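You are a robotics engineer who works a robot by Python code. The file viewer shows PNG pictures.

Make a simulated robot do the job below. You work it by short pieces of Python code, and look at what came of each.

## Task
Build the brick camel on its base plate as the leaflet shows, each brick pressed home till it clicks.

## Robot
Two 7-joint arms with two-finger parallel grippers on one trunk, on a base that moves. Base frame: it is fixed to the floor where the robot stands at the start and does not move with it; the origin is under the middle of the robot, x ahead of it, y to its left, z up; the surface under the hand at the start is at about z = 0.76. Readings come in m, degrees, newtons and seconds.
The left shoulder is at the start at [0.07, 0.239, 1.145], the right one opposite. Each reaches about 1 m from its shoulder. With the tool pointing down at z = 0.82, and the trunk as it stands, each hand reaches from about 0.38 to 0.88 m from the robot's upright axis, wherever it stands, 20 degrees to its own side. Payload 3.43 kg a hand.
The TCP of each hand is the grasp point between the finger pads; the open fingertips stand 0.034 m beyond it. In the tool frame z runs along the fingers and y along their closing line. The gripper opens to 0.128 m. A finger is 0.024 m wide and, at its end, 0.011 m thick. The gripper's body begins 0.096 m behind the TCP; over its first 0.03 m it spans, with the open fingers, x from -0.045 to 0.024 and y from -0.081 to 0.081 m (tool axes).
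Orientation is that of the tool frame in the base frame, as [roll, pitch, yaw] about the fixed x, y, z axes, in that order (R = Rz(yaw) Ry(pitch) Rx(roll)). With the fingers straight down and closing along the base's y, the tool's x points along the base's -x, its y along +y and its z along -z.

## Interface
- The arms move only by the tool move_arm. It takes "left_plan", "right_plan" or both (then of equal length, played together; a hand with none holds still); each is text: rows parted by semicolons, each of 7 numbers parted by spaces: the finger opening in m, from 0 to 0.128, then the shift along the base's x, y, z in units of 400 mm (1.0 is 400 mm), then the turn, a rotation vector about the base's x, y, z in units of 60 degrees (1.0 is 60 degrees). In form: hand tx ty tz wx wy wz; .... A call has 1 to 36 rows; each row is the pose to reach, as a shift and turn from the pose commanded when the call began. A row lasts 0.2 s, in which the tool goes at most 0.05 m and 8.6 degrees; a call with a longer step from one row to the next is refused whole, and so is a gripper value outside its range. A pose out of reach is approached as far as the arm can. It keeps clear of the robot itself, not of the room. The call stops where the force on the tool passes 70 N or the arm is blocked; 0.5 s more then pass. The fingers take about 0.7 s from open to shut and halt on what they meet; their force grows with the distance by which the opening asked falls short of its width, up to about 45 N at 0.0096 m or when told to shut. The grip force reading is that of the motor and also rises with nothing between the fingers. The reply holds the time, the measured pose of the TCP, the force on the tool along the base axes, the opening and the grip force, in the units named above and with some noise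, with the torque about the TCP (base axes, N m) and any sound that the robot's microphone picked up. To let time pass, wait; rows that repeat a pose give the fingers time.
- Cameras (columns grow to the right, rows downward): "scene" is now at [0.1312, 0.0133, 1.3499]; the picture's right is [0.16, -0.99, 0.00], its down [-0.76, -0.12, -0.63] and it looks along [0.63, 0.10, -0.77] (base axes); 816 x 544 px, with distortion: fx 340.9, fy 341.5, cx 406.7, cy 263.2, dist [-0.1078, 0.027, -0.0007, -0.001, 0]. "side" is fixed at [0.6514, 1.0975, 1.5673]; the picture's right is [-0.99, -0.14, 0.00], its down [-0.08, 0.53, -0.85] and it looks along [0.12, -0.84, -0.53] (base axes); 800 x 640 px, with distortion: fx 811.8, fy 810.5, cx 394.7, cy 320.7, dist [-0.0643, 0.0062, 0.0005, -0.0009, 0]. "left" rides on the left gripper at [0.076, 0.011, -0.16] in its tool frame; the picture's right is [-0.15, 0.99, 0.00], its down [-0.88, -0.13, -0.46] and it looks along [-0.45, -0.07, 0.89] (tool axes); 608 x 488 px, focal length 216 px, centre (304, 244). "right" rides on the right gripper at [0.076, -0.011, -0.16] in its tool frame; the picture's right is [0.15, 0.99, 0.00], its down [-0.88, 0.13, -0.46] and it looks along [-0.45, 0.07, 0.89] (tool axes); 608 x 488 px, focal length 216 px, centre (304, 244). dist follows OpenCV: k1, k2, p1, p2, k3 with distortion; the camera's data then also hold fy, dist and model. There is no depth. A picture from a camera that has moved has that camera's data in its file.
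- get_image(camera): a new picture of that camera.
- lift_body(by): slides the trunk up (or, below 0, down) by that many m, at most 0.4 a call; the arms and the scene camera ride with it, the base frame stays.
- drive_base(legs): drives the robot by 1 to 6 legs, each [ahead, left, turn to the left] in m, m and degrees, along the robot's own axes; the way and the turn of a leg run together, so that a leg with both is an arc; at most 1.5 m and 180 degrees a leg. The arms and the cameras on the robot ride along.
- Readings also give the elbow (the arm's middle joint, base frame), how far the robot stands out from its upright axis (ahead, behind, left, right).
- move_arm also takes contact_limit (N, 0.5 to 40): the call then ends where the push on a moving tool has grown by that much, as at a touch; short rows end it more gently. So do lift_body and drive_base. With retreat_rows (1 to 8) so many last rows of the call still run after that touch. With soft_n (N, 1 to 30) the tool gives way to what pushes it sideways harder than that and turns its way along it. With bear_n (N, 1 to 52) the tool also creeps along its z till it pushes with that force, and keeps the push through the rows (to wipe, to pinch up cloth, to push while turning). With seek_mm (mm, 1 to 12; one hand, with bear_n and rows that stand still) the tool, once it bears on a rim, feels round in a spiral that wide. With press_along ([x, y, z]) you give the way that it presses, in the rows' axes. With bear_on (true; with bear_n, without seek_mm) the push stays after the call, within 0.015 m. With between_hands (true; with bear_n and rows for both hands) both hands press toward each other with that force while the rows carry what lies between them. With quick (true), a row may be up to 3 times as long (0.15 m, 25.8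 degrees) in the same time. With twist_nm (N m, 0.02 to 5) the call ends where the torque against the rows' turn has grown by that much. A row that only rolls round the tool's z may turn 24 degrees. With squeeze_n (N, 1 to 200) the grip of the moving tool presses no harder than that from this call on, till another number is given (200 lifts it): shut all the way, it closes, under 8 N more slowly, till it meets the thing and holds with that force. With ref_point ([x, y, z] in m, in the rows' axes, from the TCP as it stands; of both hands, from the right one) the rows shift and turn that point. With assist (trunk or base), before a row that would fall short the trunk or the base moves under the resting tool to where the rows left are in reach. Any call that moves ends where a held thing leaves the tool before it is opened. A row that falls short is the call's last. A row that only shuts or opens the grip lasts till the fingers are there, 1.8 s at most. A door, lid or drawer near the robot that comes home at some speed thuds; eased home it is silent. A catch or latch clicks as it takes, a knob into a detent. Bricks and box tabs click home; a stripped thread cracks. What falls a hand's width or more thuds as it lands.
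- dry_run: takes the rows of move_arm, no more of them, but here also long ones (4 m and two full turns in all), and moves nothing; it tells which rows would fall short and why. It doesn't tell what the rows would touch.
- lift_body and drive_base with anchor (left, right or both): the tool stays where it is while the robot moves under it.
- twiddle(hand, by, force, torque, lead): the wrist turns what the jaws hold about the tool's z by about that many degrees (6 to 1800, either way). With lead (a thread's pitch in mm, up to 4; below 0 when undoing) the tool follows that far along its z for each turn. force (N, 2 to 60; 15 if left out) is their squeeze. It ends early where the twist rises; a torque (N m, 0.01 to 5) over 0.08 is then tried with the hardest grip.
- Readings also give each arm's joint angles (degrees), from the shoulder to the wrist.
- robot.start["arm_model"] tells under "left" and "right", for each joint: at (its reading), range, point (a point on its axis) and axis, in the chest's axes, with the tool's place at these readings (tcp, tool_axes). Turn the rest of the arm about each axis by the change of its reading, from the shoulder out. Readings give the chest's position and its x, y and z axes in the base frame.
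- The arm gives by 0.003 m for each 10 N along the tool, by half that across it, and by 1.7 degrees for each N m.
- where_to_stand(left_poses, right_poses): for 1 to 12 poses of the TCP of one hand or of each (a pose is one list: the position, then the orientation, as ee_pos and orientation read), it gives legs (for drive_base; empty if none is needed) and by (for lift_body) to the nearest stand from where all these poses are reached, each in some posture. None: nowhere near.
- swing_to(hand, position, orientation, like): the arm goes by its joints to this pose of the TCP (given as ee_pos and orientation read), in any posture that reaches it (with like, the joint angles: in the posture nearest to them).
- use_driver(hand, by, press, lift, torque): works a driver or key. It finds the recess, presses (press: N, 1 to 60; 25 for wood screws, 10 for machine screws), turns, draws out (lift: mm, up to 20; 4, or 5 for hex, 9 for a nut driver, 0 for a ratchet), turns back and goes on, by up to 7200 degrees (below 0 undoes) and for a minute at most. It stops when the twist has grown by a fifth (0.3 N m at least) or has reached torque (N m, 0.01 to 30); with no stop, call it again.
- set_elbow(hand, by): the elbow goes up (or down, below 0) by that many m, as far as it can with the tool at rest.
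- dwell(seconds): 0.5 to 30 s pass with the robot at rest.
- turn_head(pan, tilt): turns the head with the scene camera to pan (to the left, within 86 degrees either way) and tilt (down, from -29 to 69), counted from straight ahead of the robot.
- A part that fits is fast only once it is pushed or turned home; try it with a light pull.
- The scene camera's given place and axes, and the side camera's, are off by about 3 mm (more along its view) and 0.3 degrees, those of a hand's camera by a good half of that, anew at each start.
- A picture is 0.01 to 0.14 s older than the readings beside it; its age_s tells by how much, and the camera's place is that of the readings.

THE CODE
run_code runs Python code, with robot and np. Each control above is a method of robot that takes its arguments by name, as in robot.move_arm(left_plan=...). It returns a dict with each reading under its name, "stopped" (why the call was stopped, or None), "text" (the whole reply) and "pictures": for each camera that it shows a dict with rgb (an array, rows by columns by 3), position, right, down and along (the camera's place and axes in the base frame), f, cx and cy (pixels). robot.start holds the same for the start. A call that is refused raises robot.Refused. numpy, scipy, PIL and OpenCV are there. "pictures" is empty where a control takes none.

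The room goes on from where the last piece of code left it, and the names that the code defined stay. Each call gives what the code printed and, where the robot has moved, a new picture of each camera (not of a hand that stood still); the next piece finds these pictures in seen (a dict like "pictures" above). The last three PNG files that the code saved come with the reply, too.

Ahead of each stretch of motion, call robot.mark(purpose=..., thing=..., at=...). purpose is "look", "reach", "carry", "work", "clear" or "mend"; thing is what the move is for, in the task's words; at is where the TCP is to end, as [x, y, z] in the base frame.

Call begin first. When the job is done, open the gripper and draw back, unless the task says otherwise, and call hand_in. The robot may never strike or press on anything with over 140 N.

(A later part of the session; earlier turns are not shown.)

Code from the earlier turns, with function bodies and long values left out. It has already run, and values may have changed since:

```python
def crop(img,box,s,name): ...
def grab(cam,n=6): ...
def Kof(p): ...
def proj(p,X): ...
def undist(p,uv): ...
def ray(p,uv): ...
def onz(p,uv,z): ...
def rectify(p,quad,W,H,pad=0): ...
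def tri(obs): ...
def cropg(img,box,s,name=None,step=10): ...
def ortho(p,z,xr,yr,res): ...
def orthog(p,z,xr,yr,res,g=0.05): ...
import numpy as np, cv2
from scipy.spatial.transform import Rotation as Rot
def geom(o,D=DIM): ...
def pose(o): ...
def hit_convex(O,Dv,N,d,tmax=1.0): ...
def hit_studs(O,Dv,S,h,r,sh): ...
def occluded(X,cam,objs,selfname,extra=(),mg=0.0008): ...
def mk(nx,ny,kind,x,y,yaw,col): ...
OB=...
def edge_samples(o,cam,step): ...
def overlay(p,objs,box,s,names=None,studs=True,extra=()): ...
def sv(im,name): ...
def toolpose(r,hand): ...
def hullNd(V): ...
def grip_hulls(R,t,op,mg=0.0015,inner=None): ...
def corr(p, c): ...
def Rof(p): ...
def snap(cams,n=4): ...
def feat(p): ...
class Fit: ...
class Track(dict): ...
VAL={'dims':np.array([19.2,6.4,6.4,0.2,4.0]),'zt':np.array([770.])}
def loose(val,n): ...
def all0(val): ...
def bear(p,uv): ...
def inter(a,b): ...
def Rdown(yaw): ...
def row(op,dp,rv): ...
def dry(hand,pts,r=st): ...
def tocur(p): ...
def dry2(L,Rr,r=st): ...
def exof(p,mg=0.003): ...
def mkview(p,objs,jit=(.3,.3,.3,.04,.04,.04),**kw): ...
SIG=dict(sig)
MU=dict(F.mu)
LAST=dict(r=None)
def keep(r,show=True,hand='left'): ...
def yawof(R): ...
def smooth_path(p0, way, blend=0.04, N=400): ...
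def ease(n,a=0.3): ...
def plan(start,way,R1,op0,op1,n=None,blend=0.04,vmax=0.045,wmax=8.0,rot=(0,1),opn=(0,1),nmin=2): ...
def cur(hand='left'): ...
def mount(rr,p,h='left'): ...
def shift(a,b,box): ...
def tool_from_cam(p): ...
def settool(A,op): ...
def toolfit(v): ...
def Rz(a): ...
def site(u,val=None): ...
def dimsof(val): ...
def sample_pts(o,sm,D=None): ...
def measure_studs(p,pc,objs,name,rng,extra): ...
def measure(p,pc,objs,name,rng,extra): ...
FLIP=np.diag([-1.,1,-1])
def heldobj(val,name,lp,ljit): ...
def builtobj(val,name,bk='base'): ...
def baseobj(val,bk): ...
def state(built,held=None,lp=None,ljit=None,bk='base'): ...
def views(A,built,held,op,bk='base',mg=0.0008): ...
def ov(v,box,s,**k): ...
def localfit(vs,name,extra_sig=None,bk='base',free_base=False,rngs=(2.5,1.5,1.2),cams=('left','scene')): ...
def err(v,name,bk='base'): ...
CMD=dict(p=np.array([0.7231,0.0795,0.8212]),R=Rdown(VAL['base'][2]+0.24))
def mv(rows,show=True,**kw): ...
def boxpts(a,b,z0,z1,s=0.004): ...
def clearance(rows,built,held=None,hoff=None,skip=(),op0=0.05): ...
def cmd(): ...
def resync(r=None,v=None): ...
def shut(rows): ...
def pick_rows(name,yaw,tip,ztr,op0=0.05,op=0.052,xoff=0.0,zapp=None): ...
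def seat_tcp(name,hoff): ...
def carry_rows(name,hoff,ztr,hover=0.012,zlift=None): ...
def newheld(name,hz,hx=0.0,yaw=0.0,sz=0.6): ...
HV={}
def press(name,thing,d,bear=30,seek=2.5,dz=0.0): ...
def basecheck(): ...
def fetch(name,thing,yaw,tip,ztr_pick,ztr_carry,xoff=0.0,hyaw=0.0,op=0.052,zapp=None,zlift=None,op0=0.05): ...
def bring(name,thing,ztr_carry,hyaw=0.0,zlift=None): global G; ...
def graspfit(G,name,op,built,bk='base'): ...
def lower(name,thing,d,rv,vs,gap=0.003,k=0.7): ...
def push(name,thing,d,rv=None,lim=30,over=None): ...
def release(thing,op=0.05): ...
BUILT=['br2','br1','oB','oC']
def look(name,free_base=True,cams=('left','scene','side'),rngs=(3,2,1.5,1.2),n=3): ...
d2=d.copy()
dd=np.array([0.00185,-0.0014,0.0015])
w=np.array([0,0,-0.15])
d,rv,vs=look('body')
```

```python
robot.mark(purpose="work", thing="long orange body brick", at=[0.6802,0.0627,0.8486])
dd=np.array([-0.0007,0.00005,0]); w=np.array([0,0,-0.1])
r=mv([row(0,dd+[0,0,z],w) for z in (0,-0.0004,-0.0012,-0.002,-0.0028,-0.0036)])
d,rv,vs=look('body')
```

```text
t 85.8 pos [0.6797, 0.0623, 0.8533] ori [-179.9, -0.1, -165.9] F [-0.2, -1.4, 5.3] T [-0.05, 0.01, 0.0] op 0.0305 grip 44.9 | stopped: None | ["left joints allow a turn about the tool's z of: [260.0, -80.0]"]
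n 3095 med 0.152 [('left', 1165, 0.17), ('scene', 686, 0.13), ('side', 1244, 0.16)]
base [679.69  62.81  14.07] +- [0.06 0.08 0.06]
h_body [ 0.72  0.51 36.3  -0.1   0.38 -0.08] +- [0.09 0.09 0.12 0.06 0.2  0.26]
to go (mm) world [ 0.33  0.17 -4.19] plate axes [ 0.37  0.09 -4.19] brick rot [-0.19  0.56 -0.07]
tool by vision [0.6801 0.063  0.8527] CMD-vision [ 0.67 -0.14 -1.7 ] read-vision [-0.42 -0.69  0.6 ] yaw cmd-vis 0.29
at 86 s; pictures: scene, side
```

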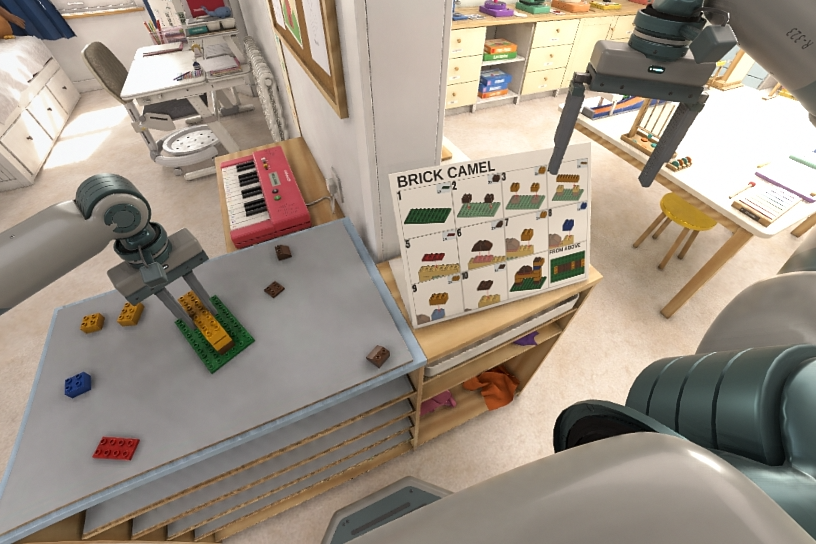

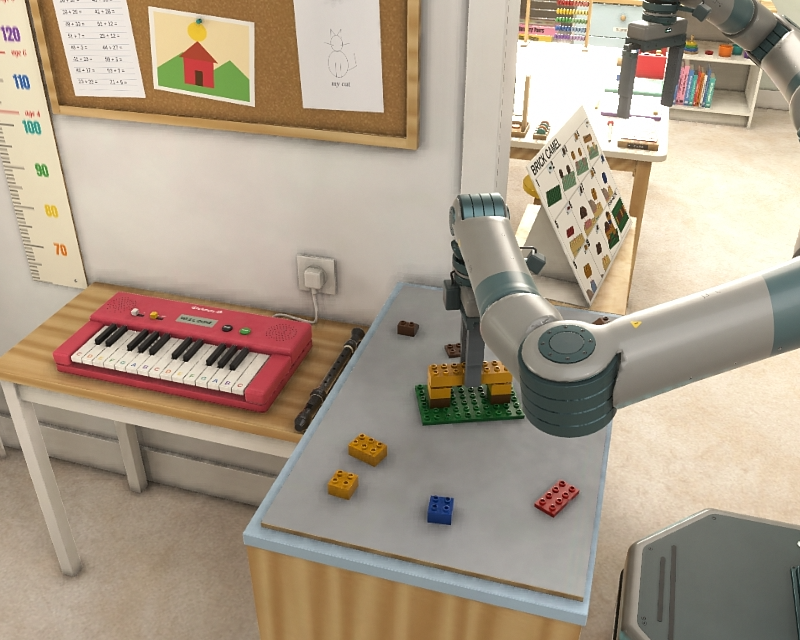

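```python
def home(name,thing,lim,depth,lat=(0,0)):
    robot.mark(purpose="work", thing=thing, at=list(cur()[1]+[0,0,-0.004]))
    p0=CMD['p'].copy(); R0=CMD['R'].copy()
    r=mv([row(0,[lat[0],lat[1],z],[0,0,0]) for z in np.arange(-0.002,-depth-1e-6,-0.002)],contact_limit=lim)
    d,rv,vs=look(name)
    if r['stopped']: CMD['p']=np.array([p0[0]+lat[0],p0[1]+lat[1],toolfit(vs['left'])[1][2]]); CMD['R']=R0
    return r,d,rv,vs
r,d,rv,vs=home('body',"long orange body brick",40,0.026,lat=(0.0001,0))
crop(vs['side']['p']['rgb'],(405,340,535,435),10,'b.png')
```

```text
t 88.8 pos [0.6814, 0.0621, 0.8505] ori [-179.9, 0.0, -165.9] F [0.9, -0.2, 2.5] T [-0.08, -0.02, -0.01] op 0.0305 grip 45.0 | stopped: stopped in row 12 (left hand): the force on the tool changed by as much as was asked; the commanded pose now lies on the row's line, as far along as the tool got | ["left joints allow a turn about the tool's z of: [260.0, -80.0]", 'heard: click', "stopped in row 12 (left hand): the force on the tool changed by as much as was asked; the commanded pose now lies on the row's line, as far along as the tool got"]
n 3029 med 0.153 [('left', 1202, 0.17), ('scene', 651, 0.13), ('side', 1176, 0.15)]
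base [681.1   62.53  14.05] +- [0.06 0.08 0.06]
h_body [ 0.8   0.52 36.22 -0.07  0.68 -0.05] +- [0.1  0.09 0.12 0.06 0.23 0.26]
to go (mm) world [ 0.37  0.21 -0.81] plate axes [ 0.41  0.11 -0.81] brick rot [-0.16  0.77 -0.07]
tool by vision [0.6815 0.0627 0.8492] CMD-vision [-0.73  0.17  1.76] read-vision [-0.13 -0.58  1.26] yaw cmd-vis 0.33
at 89 s; pictures: scene, left, side, b.png
```

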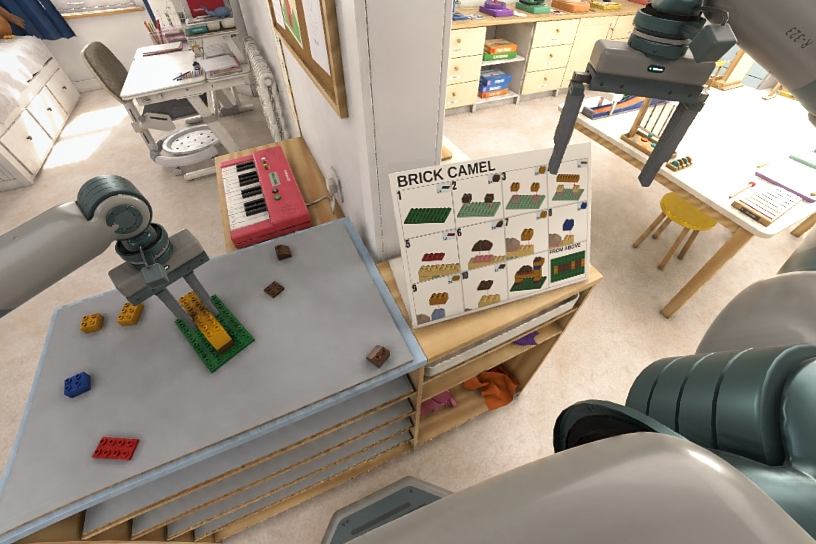

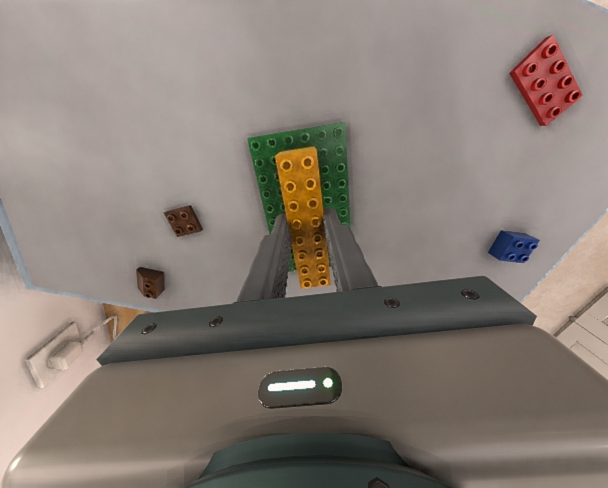

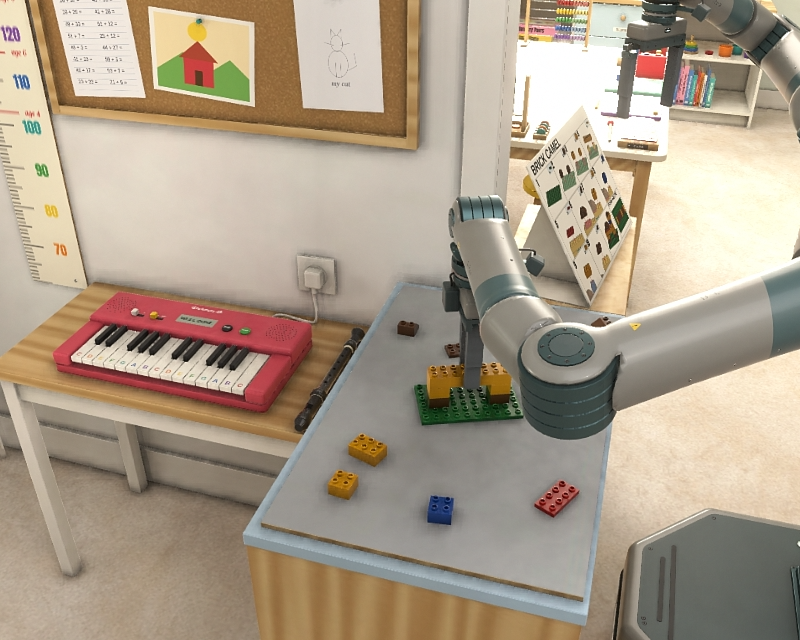

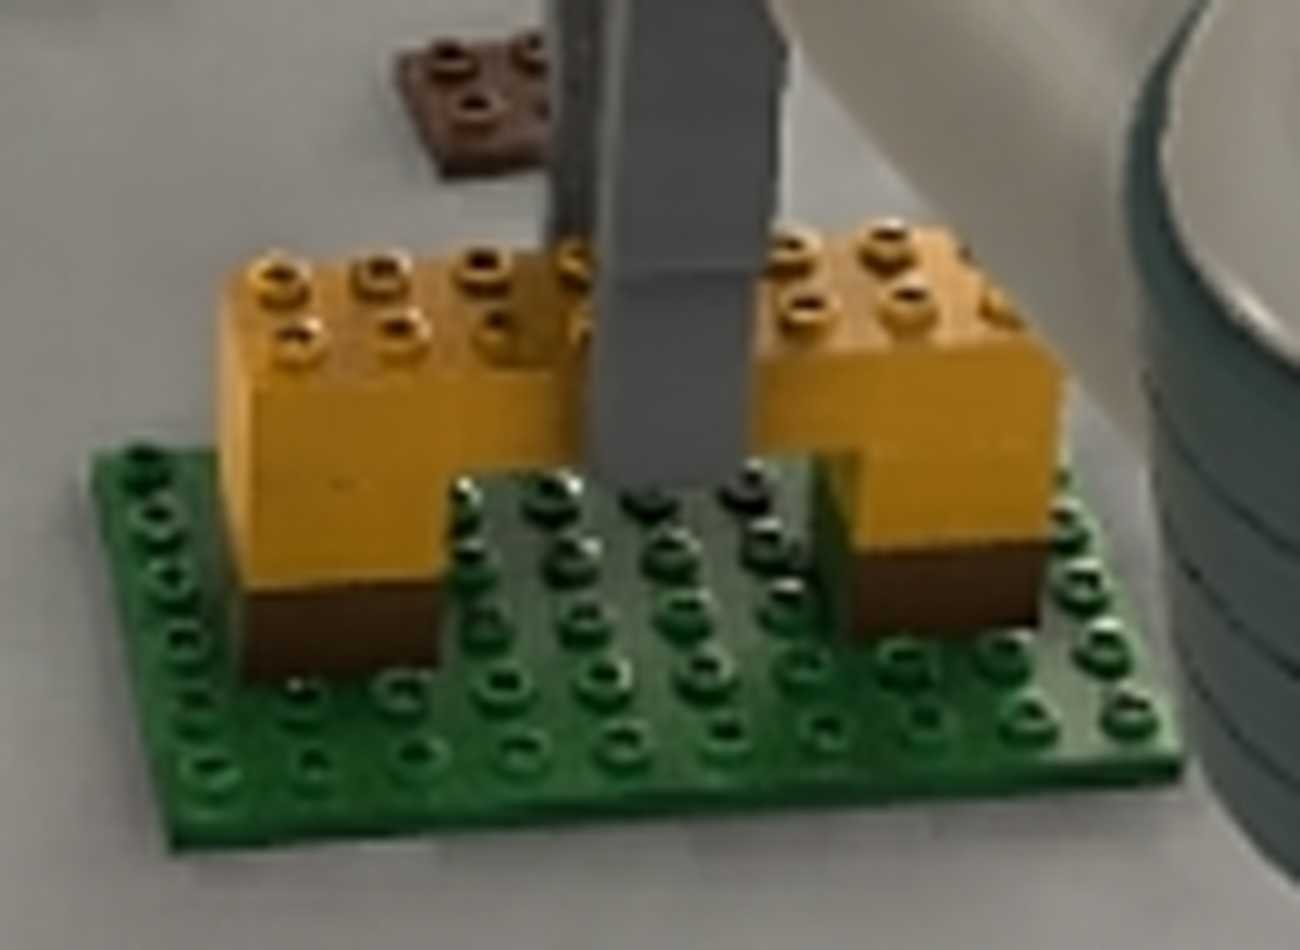

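```python
BUILT=['br2','br1','oB','oC','body']
release("long orange body brick")
rows,g=pick_rows('red',VAL['red'][2],0.010,0.91,zapp=0.88)
print(len(rows),clearance(rows,BUILT)); dr=robot.dry_run(left_plan=';'.join(rows))['text']; print(dr); assert dr.startswith('every')
robot.mark(purpose="reach", thing="red plate", at=list(g))
r=mv(rows); print(g)
def prelook(name):
    A=snap(['left','scene','side'],3); vs=views(A,BUILT,None,LAST['r']['left_opening'])
    vs['side']['use']=['base']+BUILT
    F=localfit(list(vs.values()),None,free_base=True,rngs=(3,2,1.5,1.2)); F.show(['base',vs['left']['jit']])
    Rt,tt=toolfit(vs['left']); print('tool by vision',tt.round(4),Rot.from_matrix(Rt@FLIP).as_euler('xyz',degrees=True).round(2),'CMD-vision',((CMD['p']-tt)*1e3).round(2),'read-vision',((cur()[1]-tt)*1e3).round(2))
    return vs
vs=prelook('red')
sv(ov(vs['left'],(245,160,375,280),9),'a.png'); sv(ov(vs['scene'],(165,285,265,385),10),'b.png')
```

```text
t 89.4 pos [0.6801, 0.0633, 0.8495] ori [-180.0, 0.0, -165.9] F [-0.2, 0.4, 0.7] T [0.02, 0.03, -0.02] op 0.0495 grip 0.1 | stopped: None | ["left joints allow a turn about the tool's z of: [260.0, -80.0]"]
12 body:9 body:9 body:15 body:34 body:33 body:45 body:76 red:73 red:55 red:28 red:13 red:10
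every row is in reach
t 92.3 pos [0.543, 0.2633, 0.8111] ori [180.0, 0.0, -125.3] F [-0.5, 0.3, 0.0] T [0.01, -0.02, -0.02] op 0.0517 grip 0.1 | stopped: None | ["left joints allow a turn about the tool's z of: [300.0, -40.0]"]
[0.54513187 0.26245474 0.811409  ]
n 2097 med 0.146 [('left', 906, 0.15), ('scene', 648, 0.13), ('side', 543, 0.16)]
base [681.13  62.54  14.01] +- [0.07 0.08 0.05]
j60 [-0.1   0.44  0.56 -0.02 -0.01  0.05] +- [0.22 0.24 0.26 0.06 0.06 0.03]
tool by vision [0.5426 0.2641 0.811 ] [ 0.04 -0.04 54.79] CMD-vision [ 2.52 -1.69  0.46] read-vision [ 0.39 -0.84  0.15]
at 92 s; pictures: scene, left, side, a.png, b.png
```

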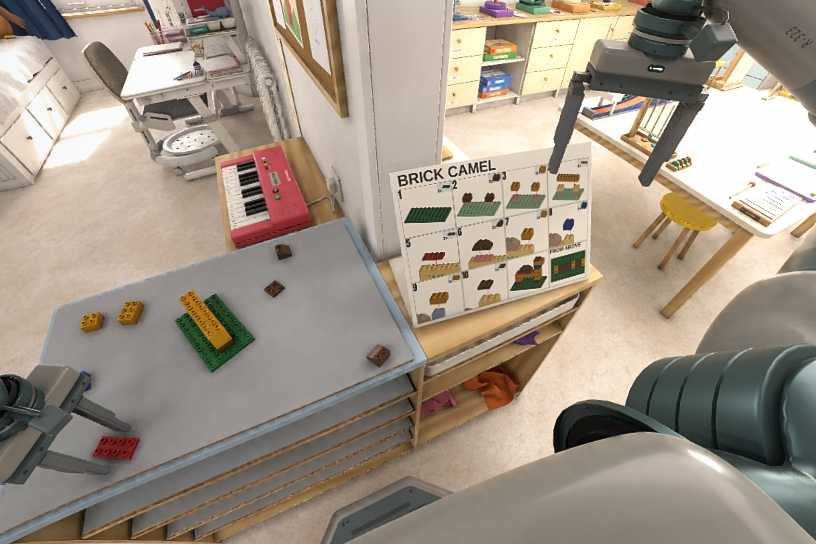

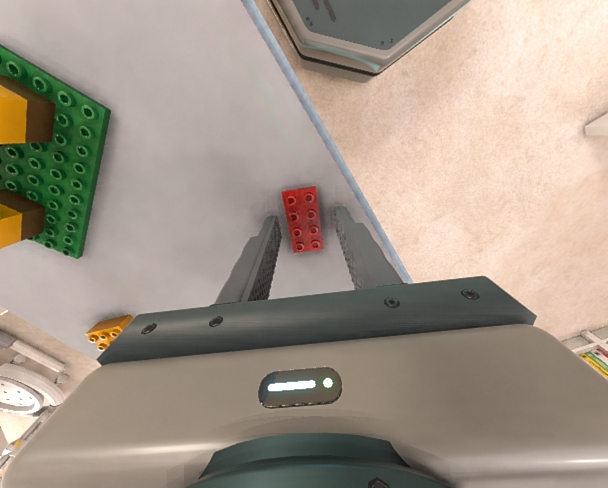

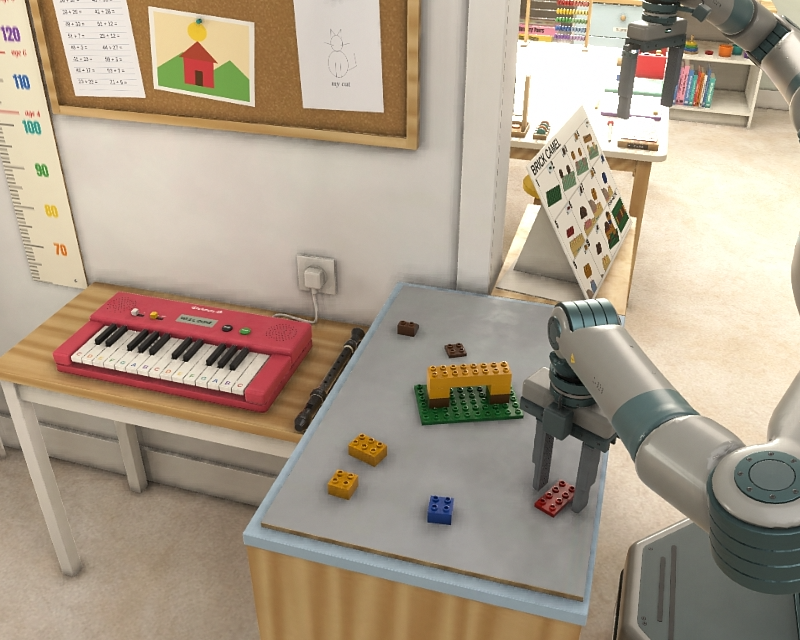

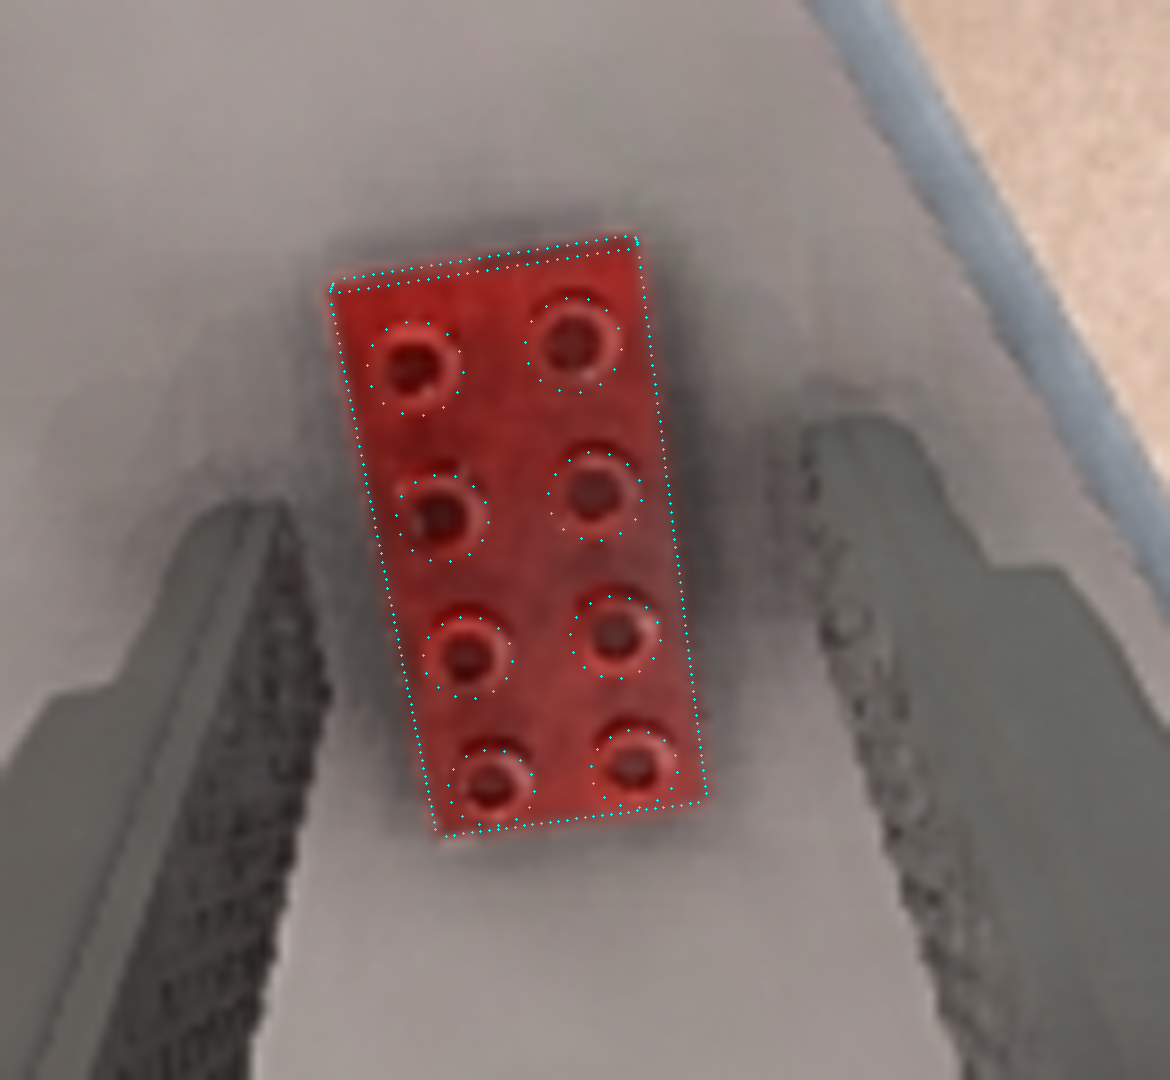

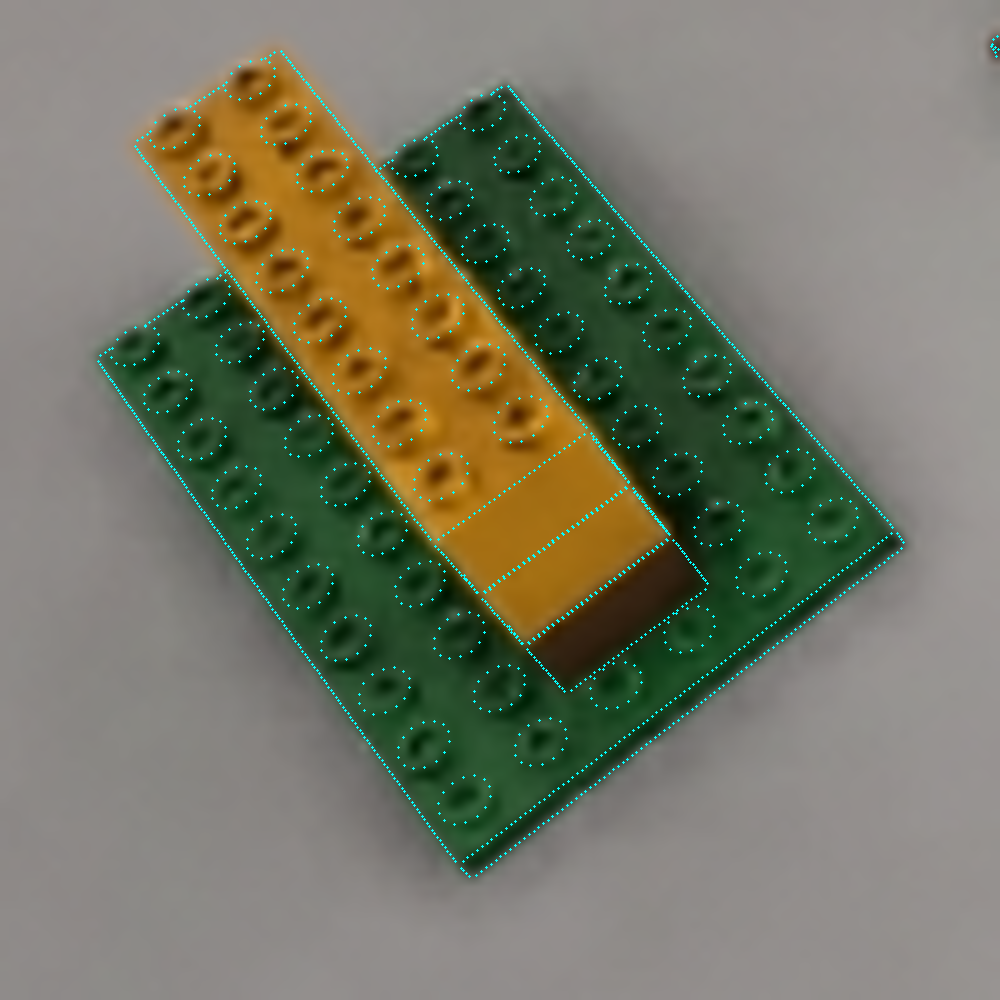

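```python
def seatcheck(A,names,held=None):
    def objs(val):
        d=state(BUILT)(val)
        for n in names:
            o=dict(d[n]); s=val['s_'+n]; o['R']=Rz(o['yaw'])@Rot.from_euler('y',s[1],degrees=True).as_matrix(); o['p']=o['p']+[0,0,s[0]*1e-3]; d[n]=o
        return d
    sg={'base':[2,2,1]}; vv=[]
    for n in names: VAL['s_'+n]=np.zeros(2); sg['s_'+n]=[3,2 if OB[n]['nx']>2 else 0.0]
    for c,p in A.items():
        v=mkview(p,objs,jit={'left':(1,1,1,.1,.1,.1),'scene':(.4,.4,.4,.04,.04,.04),'side':(.3,.3,.3,.01,.01,.01)}[c]); sg[v['jit']]=SIG[v['jit']]; vv.append(v)
    kb=VAL['base'].copy()
    F=Fit(VAL,sg,vv).run((2,1.5,1.2)); F.show(['base']+['s_'+n for n in names]); VAL['base']=kb
    return vv
A={c:v['p'] for c,v in vs.items()}
vv=seatcheck(A,['body'])
p=corr(A['side'],VAL['cam_side']); Rt,tt=toolfit(vs['left']); box=(520,455,600,525); s=14
im=cropg(p['rgb'],box,s)
for sg_ in(-1,1):
    Q=np.array([(x,sg_*(0.0517/2+y),0.034) for x,y in((-0.012,0),(0.012,0),(0.012,0.011),(-0.012,0.011))])@Rt.T+tt
    cv2.polylines(im,[((proj(p,Q)-box[:2]+0.5)*s).round().astype(np.int32)],True,(255,0,255),1)
sv(im,'a.png'); crop(A['side']['rgb'],(405,350,535,435),10,'b.png'); crop(np.rot90(A['left']['rgb'],1).copy(),(40,480,270,608),6,'c.png')
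```

```text
n 2795 med 0.139 [('left', 907, 0.16), ('scene', 649, 0.12), ('side', 1239, 0.13)]
base [681.13  62.59  14.01] +- [0.08 0.09 0.05]
s_body [0.04 0.16] +- [0.18 0.35]
at 92 s; pictures: a.png, b.png, c.png
```

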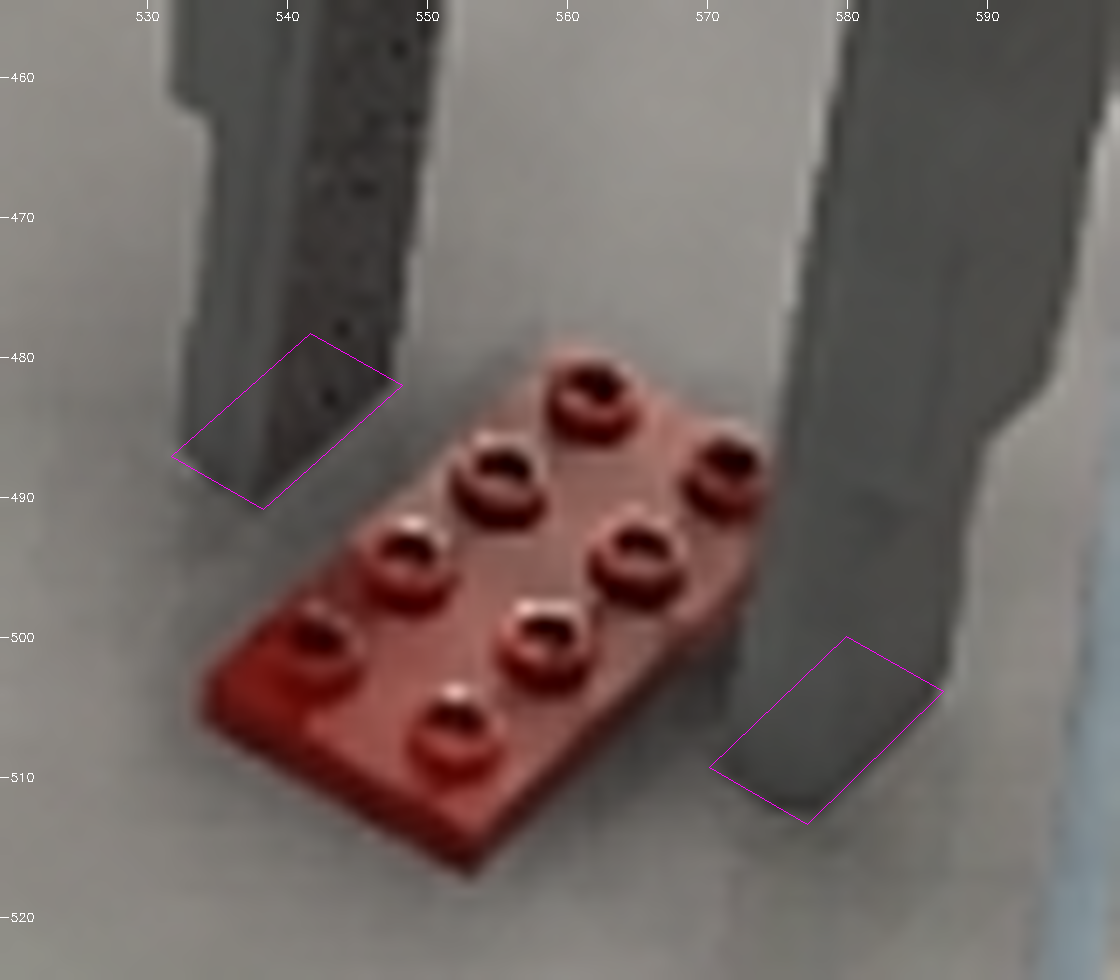

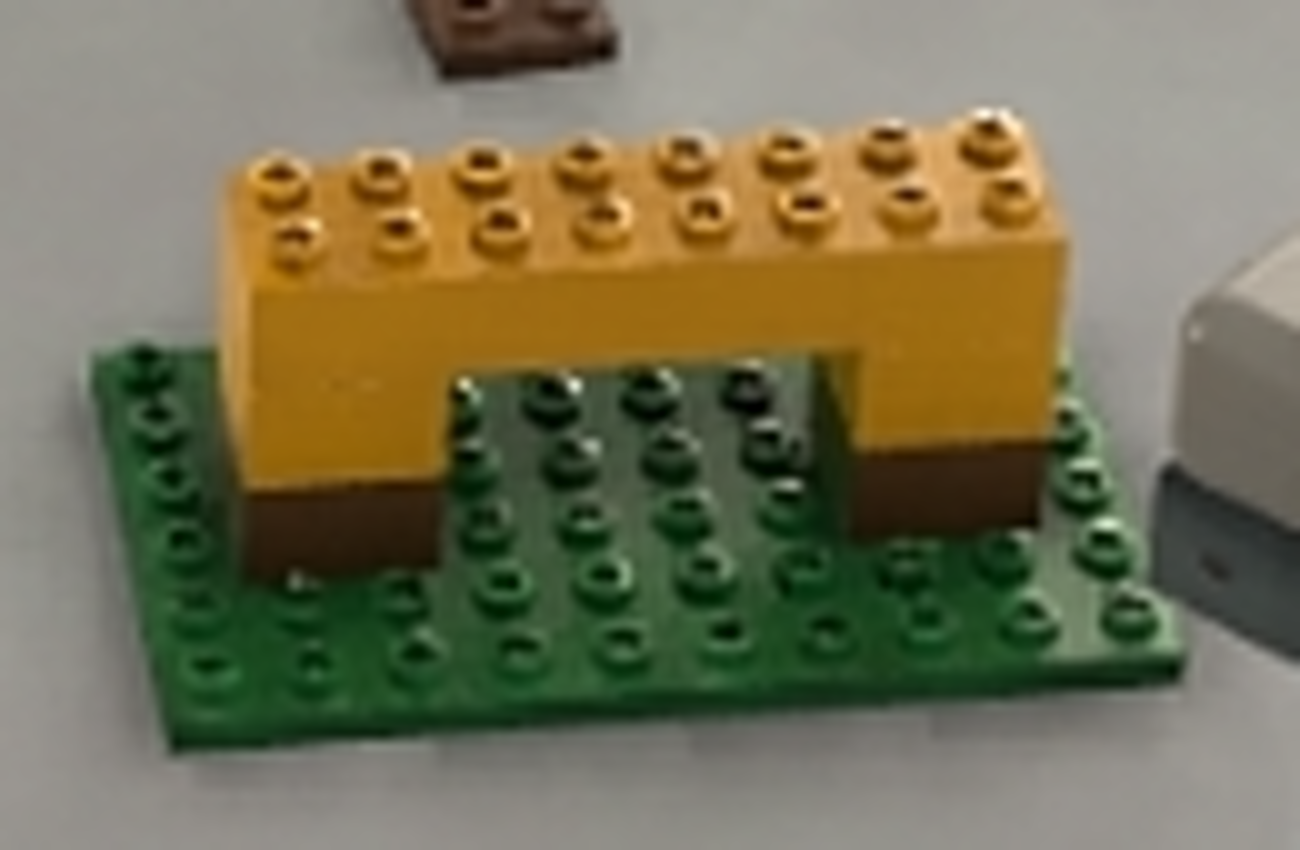

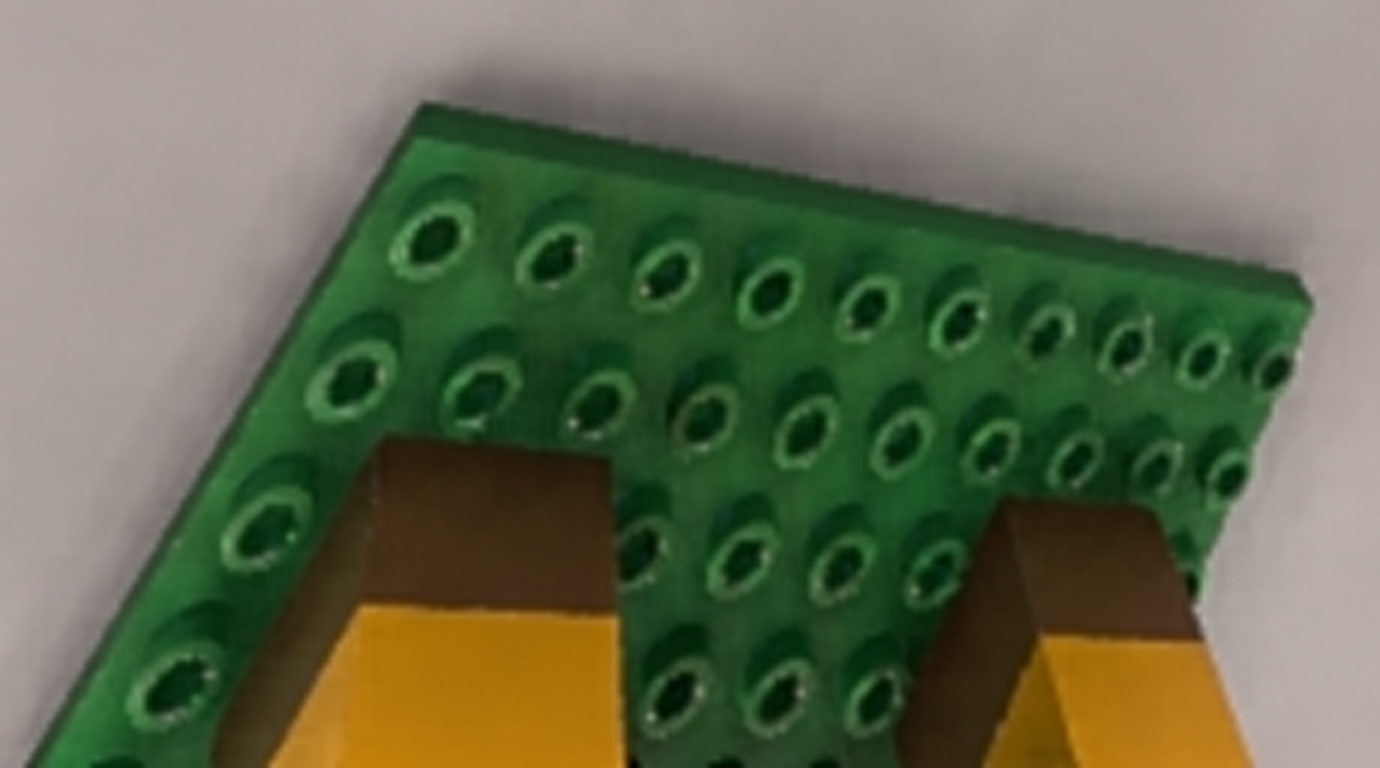

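```python
robot.mark(purpose="reach", thing="red plate", at=[0.5451,0.2625,0.802])
dd=np.array([0.0008,-0.0003,-0.0094])
p0=CMD['p'].copy()
r=mv([row(o,dd*[a,a,b],[0,0,0.3*a]) for o,a,b in((0.049,.7,.45),(0.046,1,.75),(0.044,1,.92),(0.043,1,1))],contact_limit=4)
if r['stopped']:
    CMD['p']=np.array([p0[0]+dd[0],p0[1]+dd[1],cur()[1][2]-0.0005]); rows=[row(0.043,[0,0,0.0007],[0,0,0]),row(0,[0,0,0.0007],[0,0,0])]
else: rows=[row(0,[0,0,0],[0,0,0])]
r=mv(rows)
assert 0.027<r['left_opening']<0.034 and not r['stopped']
d,rv,vs=bring('red',"red plate",0.915,zlift=0.895)
sv(ov(vs['left'],(235,110,385,305),7),'a.png'); sv(ov(vs['side'],(405,330,535,435),10),'b.png')
```

```text
t 93.7 pos [0.5453, 0.264, 0.8022] ori [179.9, -0.1, -124.7] F [-1.0, 0.2, 1.8] T [-0.08, -0.02, -0.01] op 0.0427 grip 0.2 | stopped: None | ["left joints allow a turn about the tool's z of: [300.0, -40.0]"]
t 94.5 pos [0.5453, 0.2642, 0.8022] ori [180.0, 0.1, -124.5] F [0.0, 0.8, 2.6] T [-0.03, 0.0, 0.03] op 0.0307 grip 44.9 | stopped: None | ["left joints allow a turn about the tool's z of: [300.0, -40.0]"]
n 773 med 0.161 [('left', 773, 0.16)]
in hand [ 0.45  0.55 34.94] [ 0.08 -0.02 -0.03] tool [0.5444 0.2636 0.8023] jit sd [0.7  0.66 0.41 0.07 0.07 0.09] {'base': 492, 'br1': 53, 'br2': 42, 'oB': 15, 'oC': 22, 'red': 149}
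12 blue:108 blue:109 blue:109 blue:115 blue:124 body:98 body:66 body:44 body:42 body:34 body:16 body:8
t 97.4 pos [0.6642, 0.0587, 0.8772] ori [179.9, -0.1, -166.1] F [0.5, -0.2, -0.3] T [0.02, 0.01, 0.0] op 0.0307 grip 46.0 | stopped: None | ["left joints allow a turn about the tool's z of: [260.0, -80.0]"]
n 2689 med 0.158 [('left', 1019, 0.19), ('scene', 603, 0.14), ('side', 1067, 0.15)]
base [681.13  62.49  14.03] +- [0.08 0.1  0.05]
h_red [ 0.84  0.45 34.39  0.07 -0.01 -0.04] +- [0.1  0.08 0.14 0.2  0.36 0.29]
to go (mm) world [  2.04   0.85 -11.19] plate axes [  2.18   0.34 -11.19] brick rot [-0.03  0.2  -0.13]
tool by vision [0.6645 0.0581 0.877 ] CMD-vision [1.73 0.69 0.91] read-vision [-0.28  0.57  0.22] yaw cmd-vis 0.17
at 97 s; pictures: scene, left, side, a.png, b.png
```

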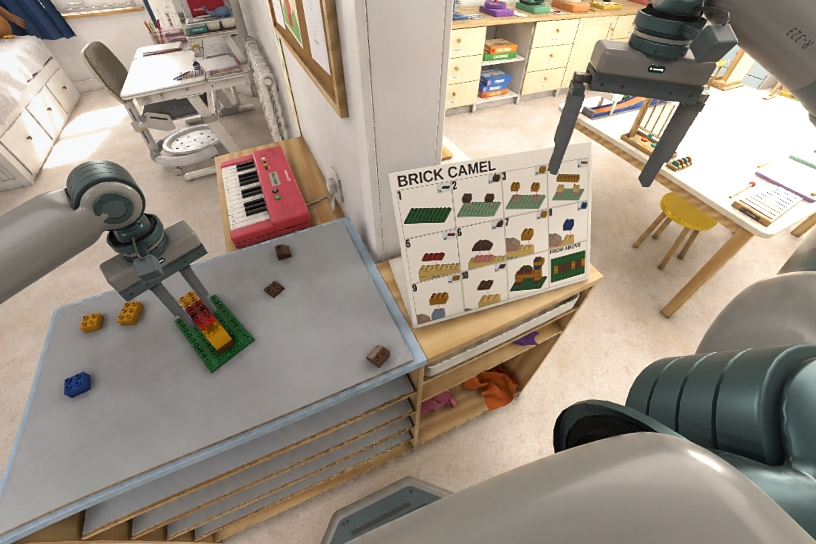

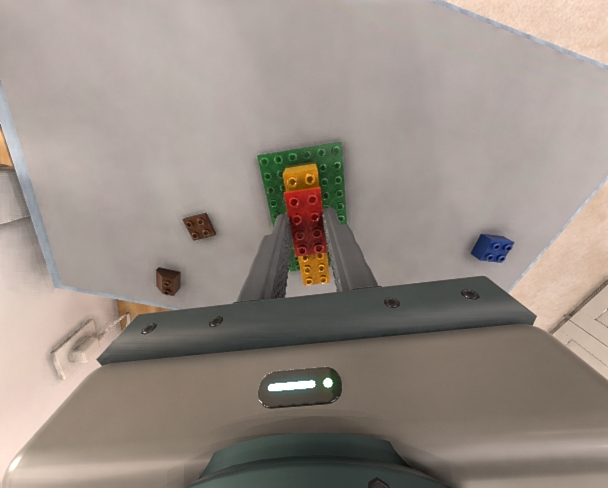

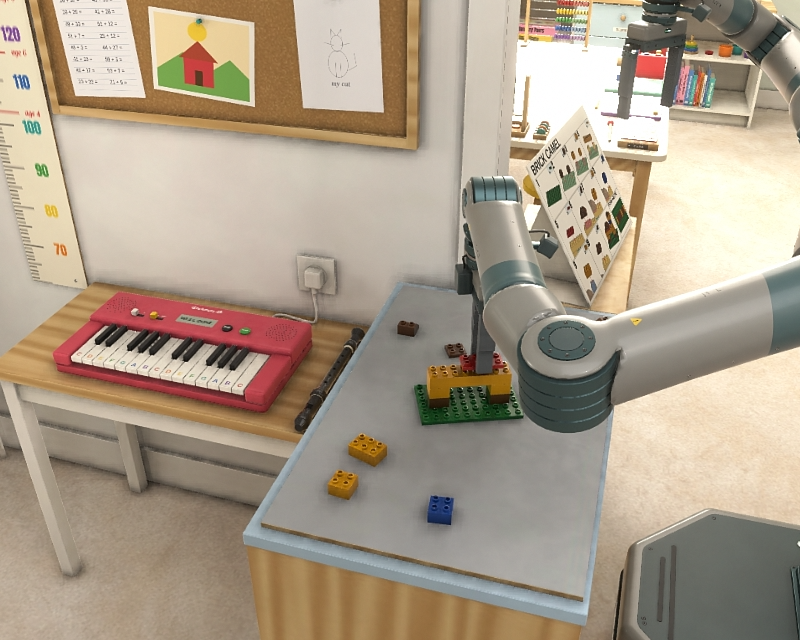

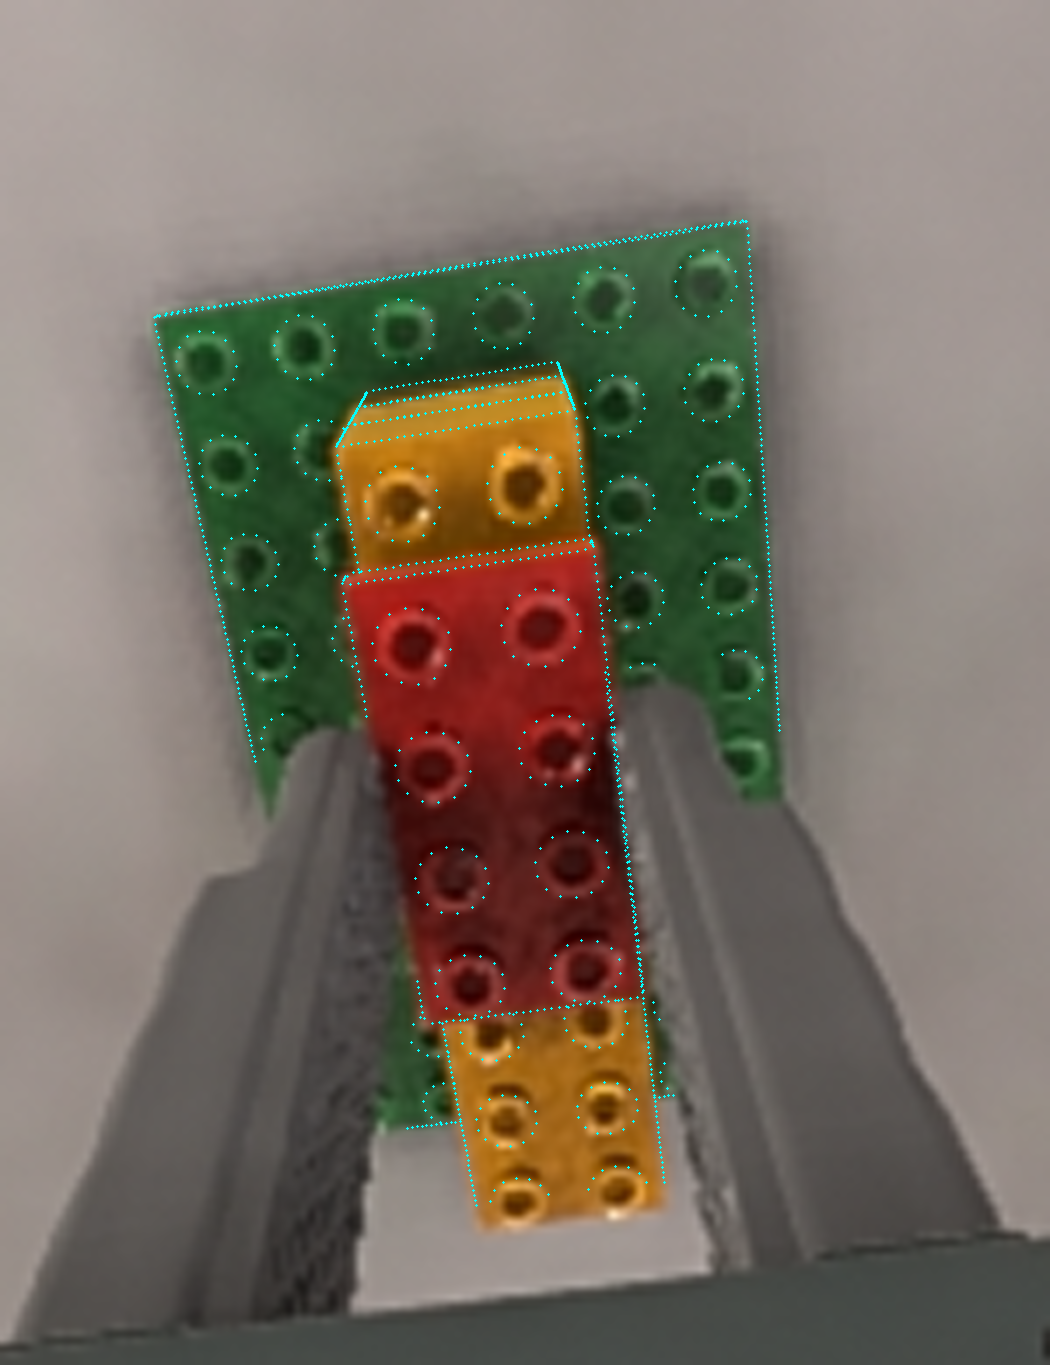

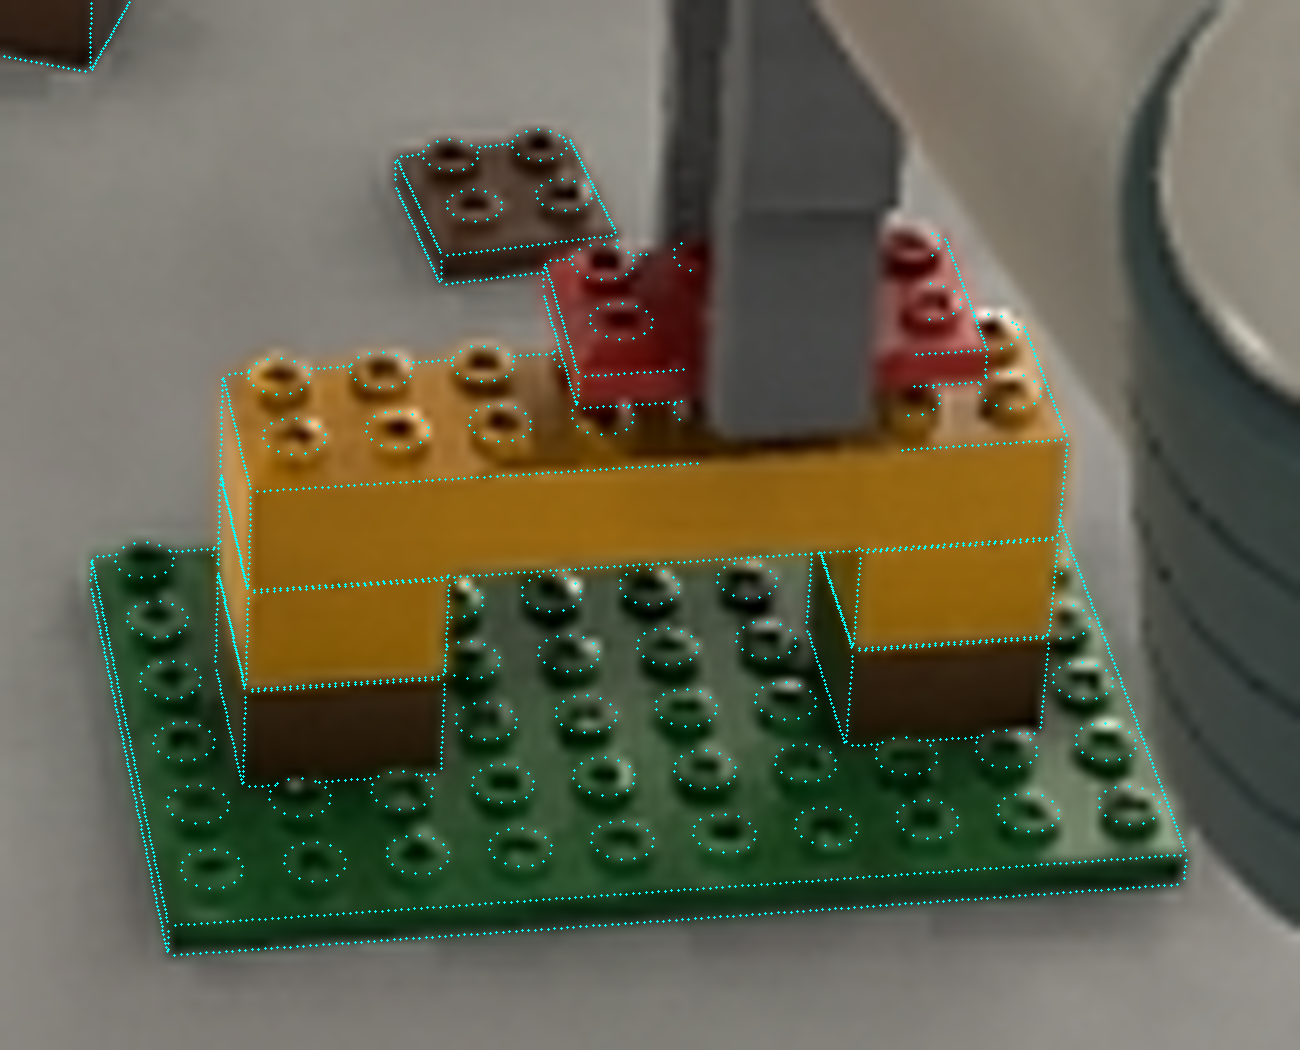

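```python
BIAS=np.array([0.0008,0.0,0.0003])
def lower(name,thing,d,rv,vs,gap=0.0015):
    lag=CMD['p']-toolfit(vs['left'])[1]-BIAS
    dd=d+[0,0,0.0046+gap]-0.9*lag
    robot.mark(purpose="carry", thing=thing, at=list(CMD['p']+dd))
    w=np.array([0,0,rv[2]])*0.7
    return mv([row(0,dd*[a,a,b],w*a) for a,b in((.7,.4),(1,.68),(1,.85),(1,.94),(1,.98),(1,1))])
r=lower('red',"red plate",d,rv,vs)
d,rv,vs=look('red')
```

```text
t 98.7 pos [0.6657, 0.0607, 0.8739] ori [179.9, -0.1, -166.1] F [0.8, -1.0, 0.0] T [0.01, 0.0, -0.02] op 0.0307 grip 45.0 | stopped: None | ["left joints allow a turn about the tool's z of: [260.0, -80.0]"]
n 2733 med 0.159 [('left', 1062, 0.19), ('scene', 601, 0.13), ('side', 1070, 0.15)]
base [681.15  62.47  14.  ] +- [0.08 0.1  0.05]
h_red [ 0.75  0.42 34.41 -0.02  0.03 -0.05] +- [0.13 0.11 0.14 0.22 0.37 0.29]
to go (mm) world [ 0.2  -1.12 -6.8 ] plate axes [-0.08 -1.14 -6.8 ] brick rot [-0.07  0.28 -0.17]
tool by vision [0.6662 0.0601 0.8726] CMD-vision [ 1.16 -1.07 -0.36] read-vision [-0.55  0.58  1.29] yaw cmd-vis 0.25
at 99 s; pictures: scene, left, side
```

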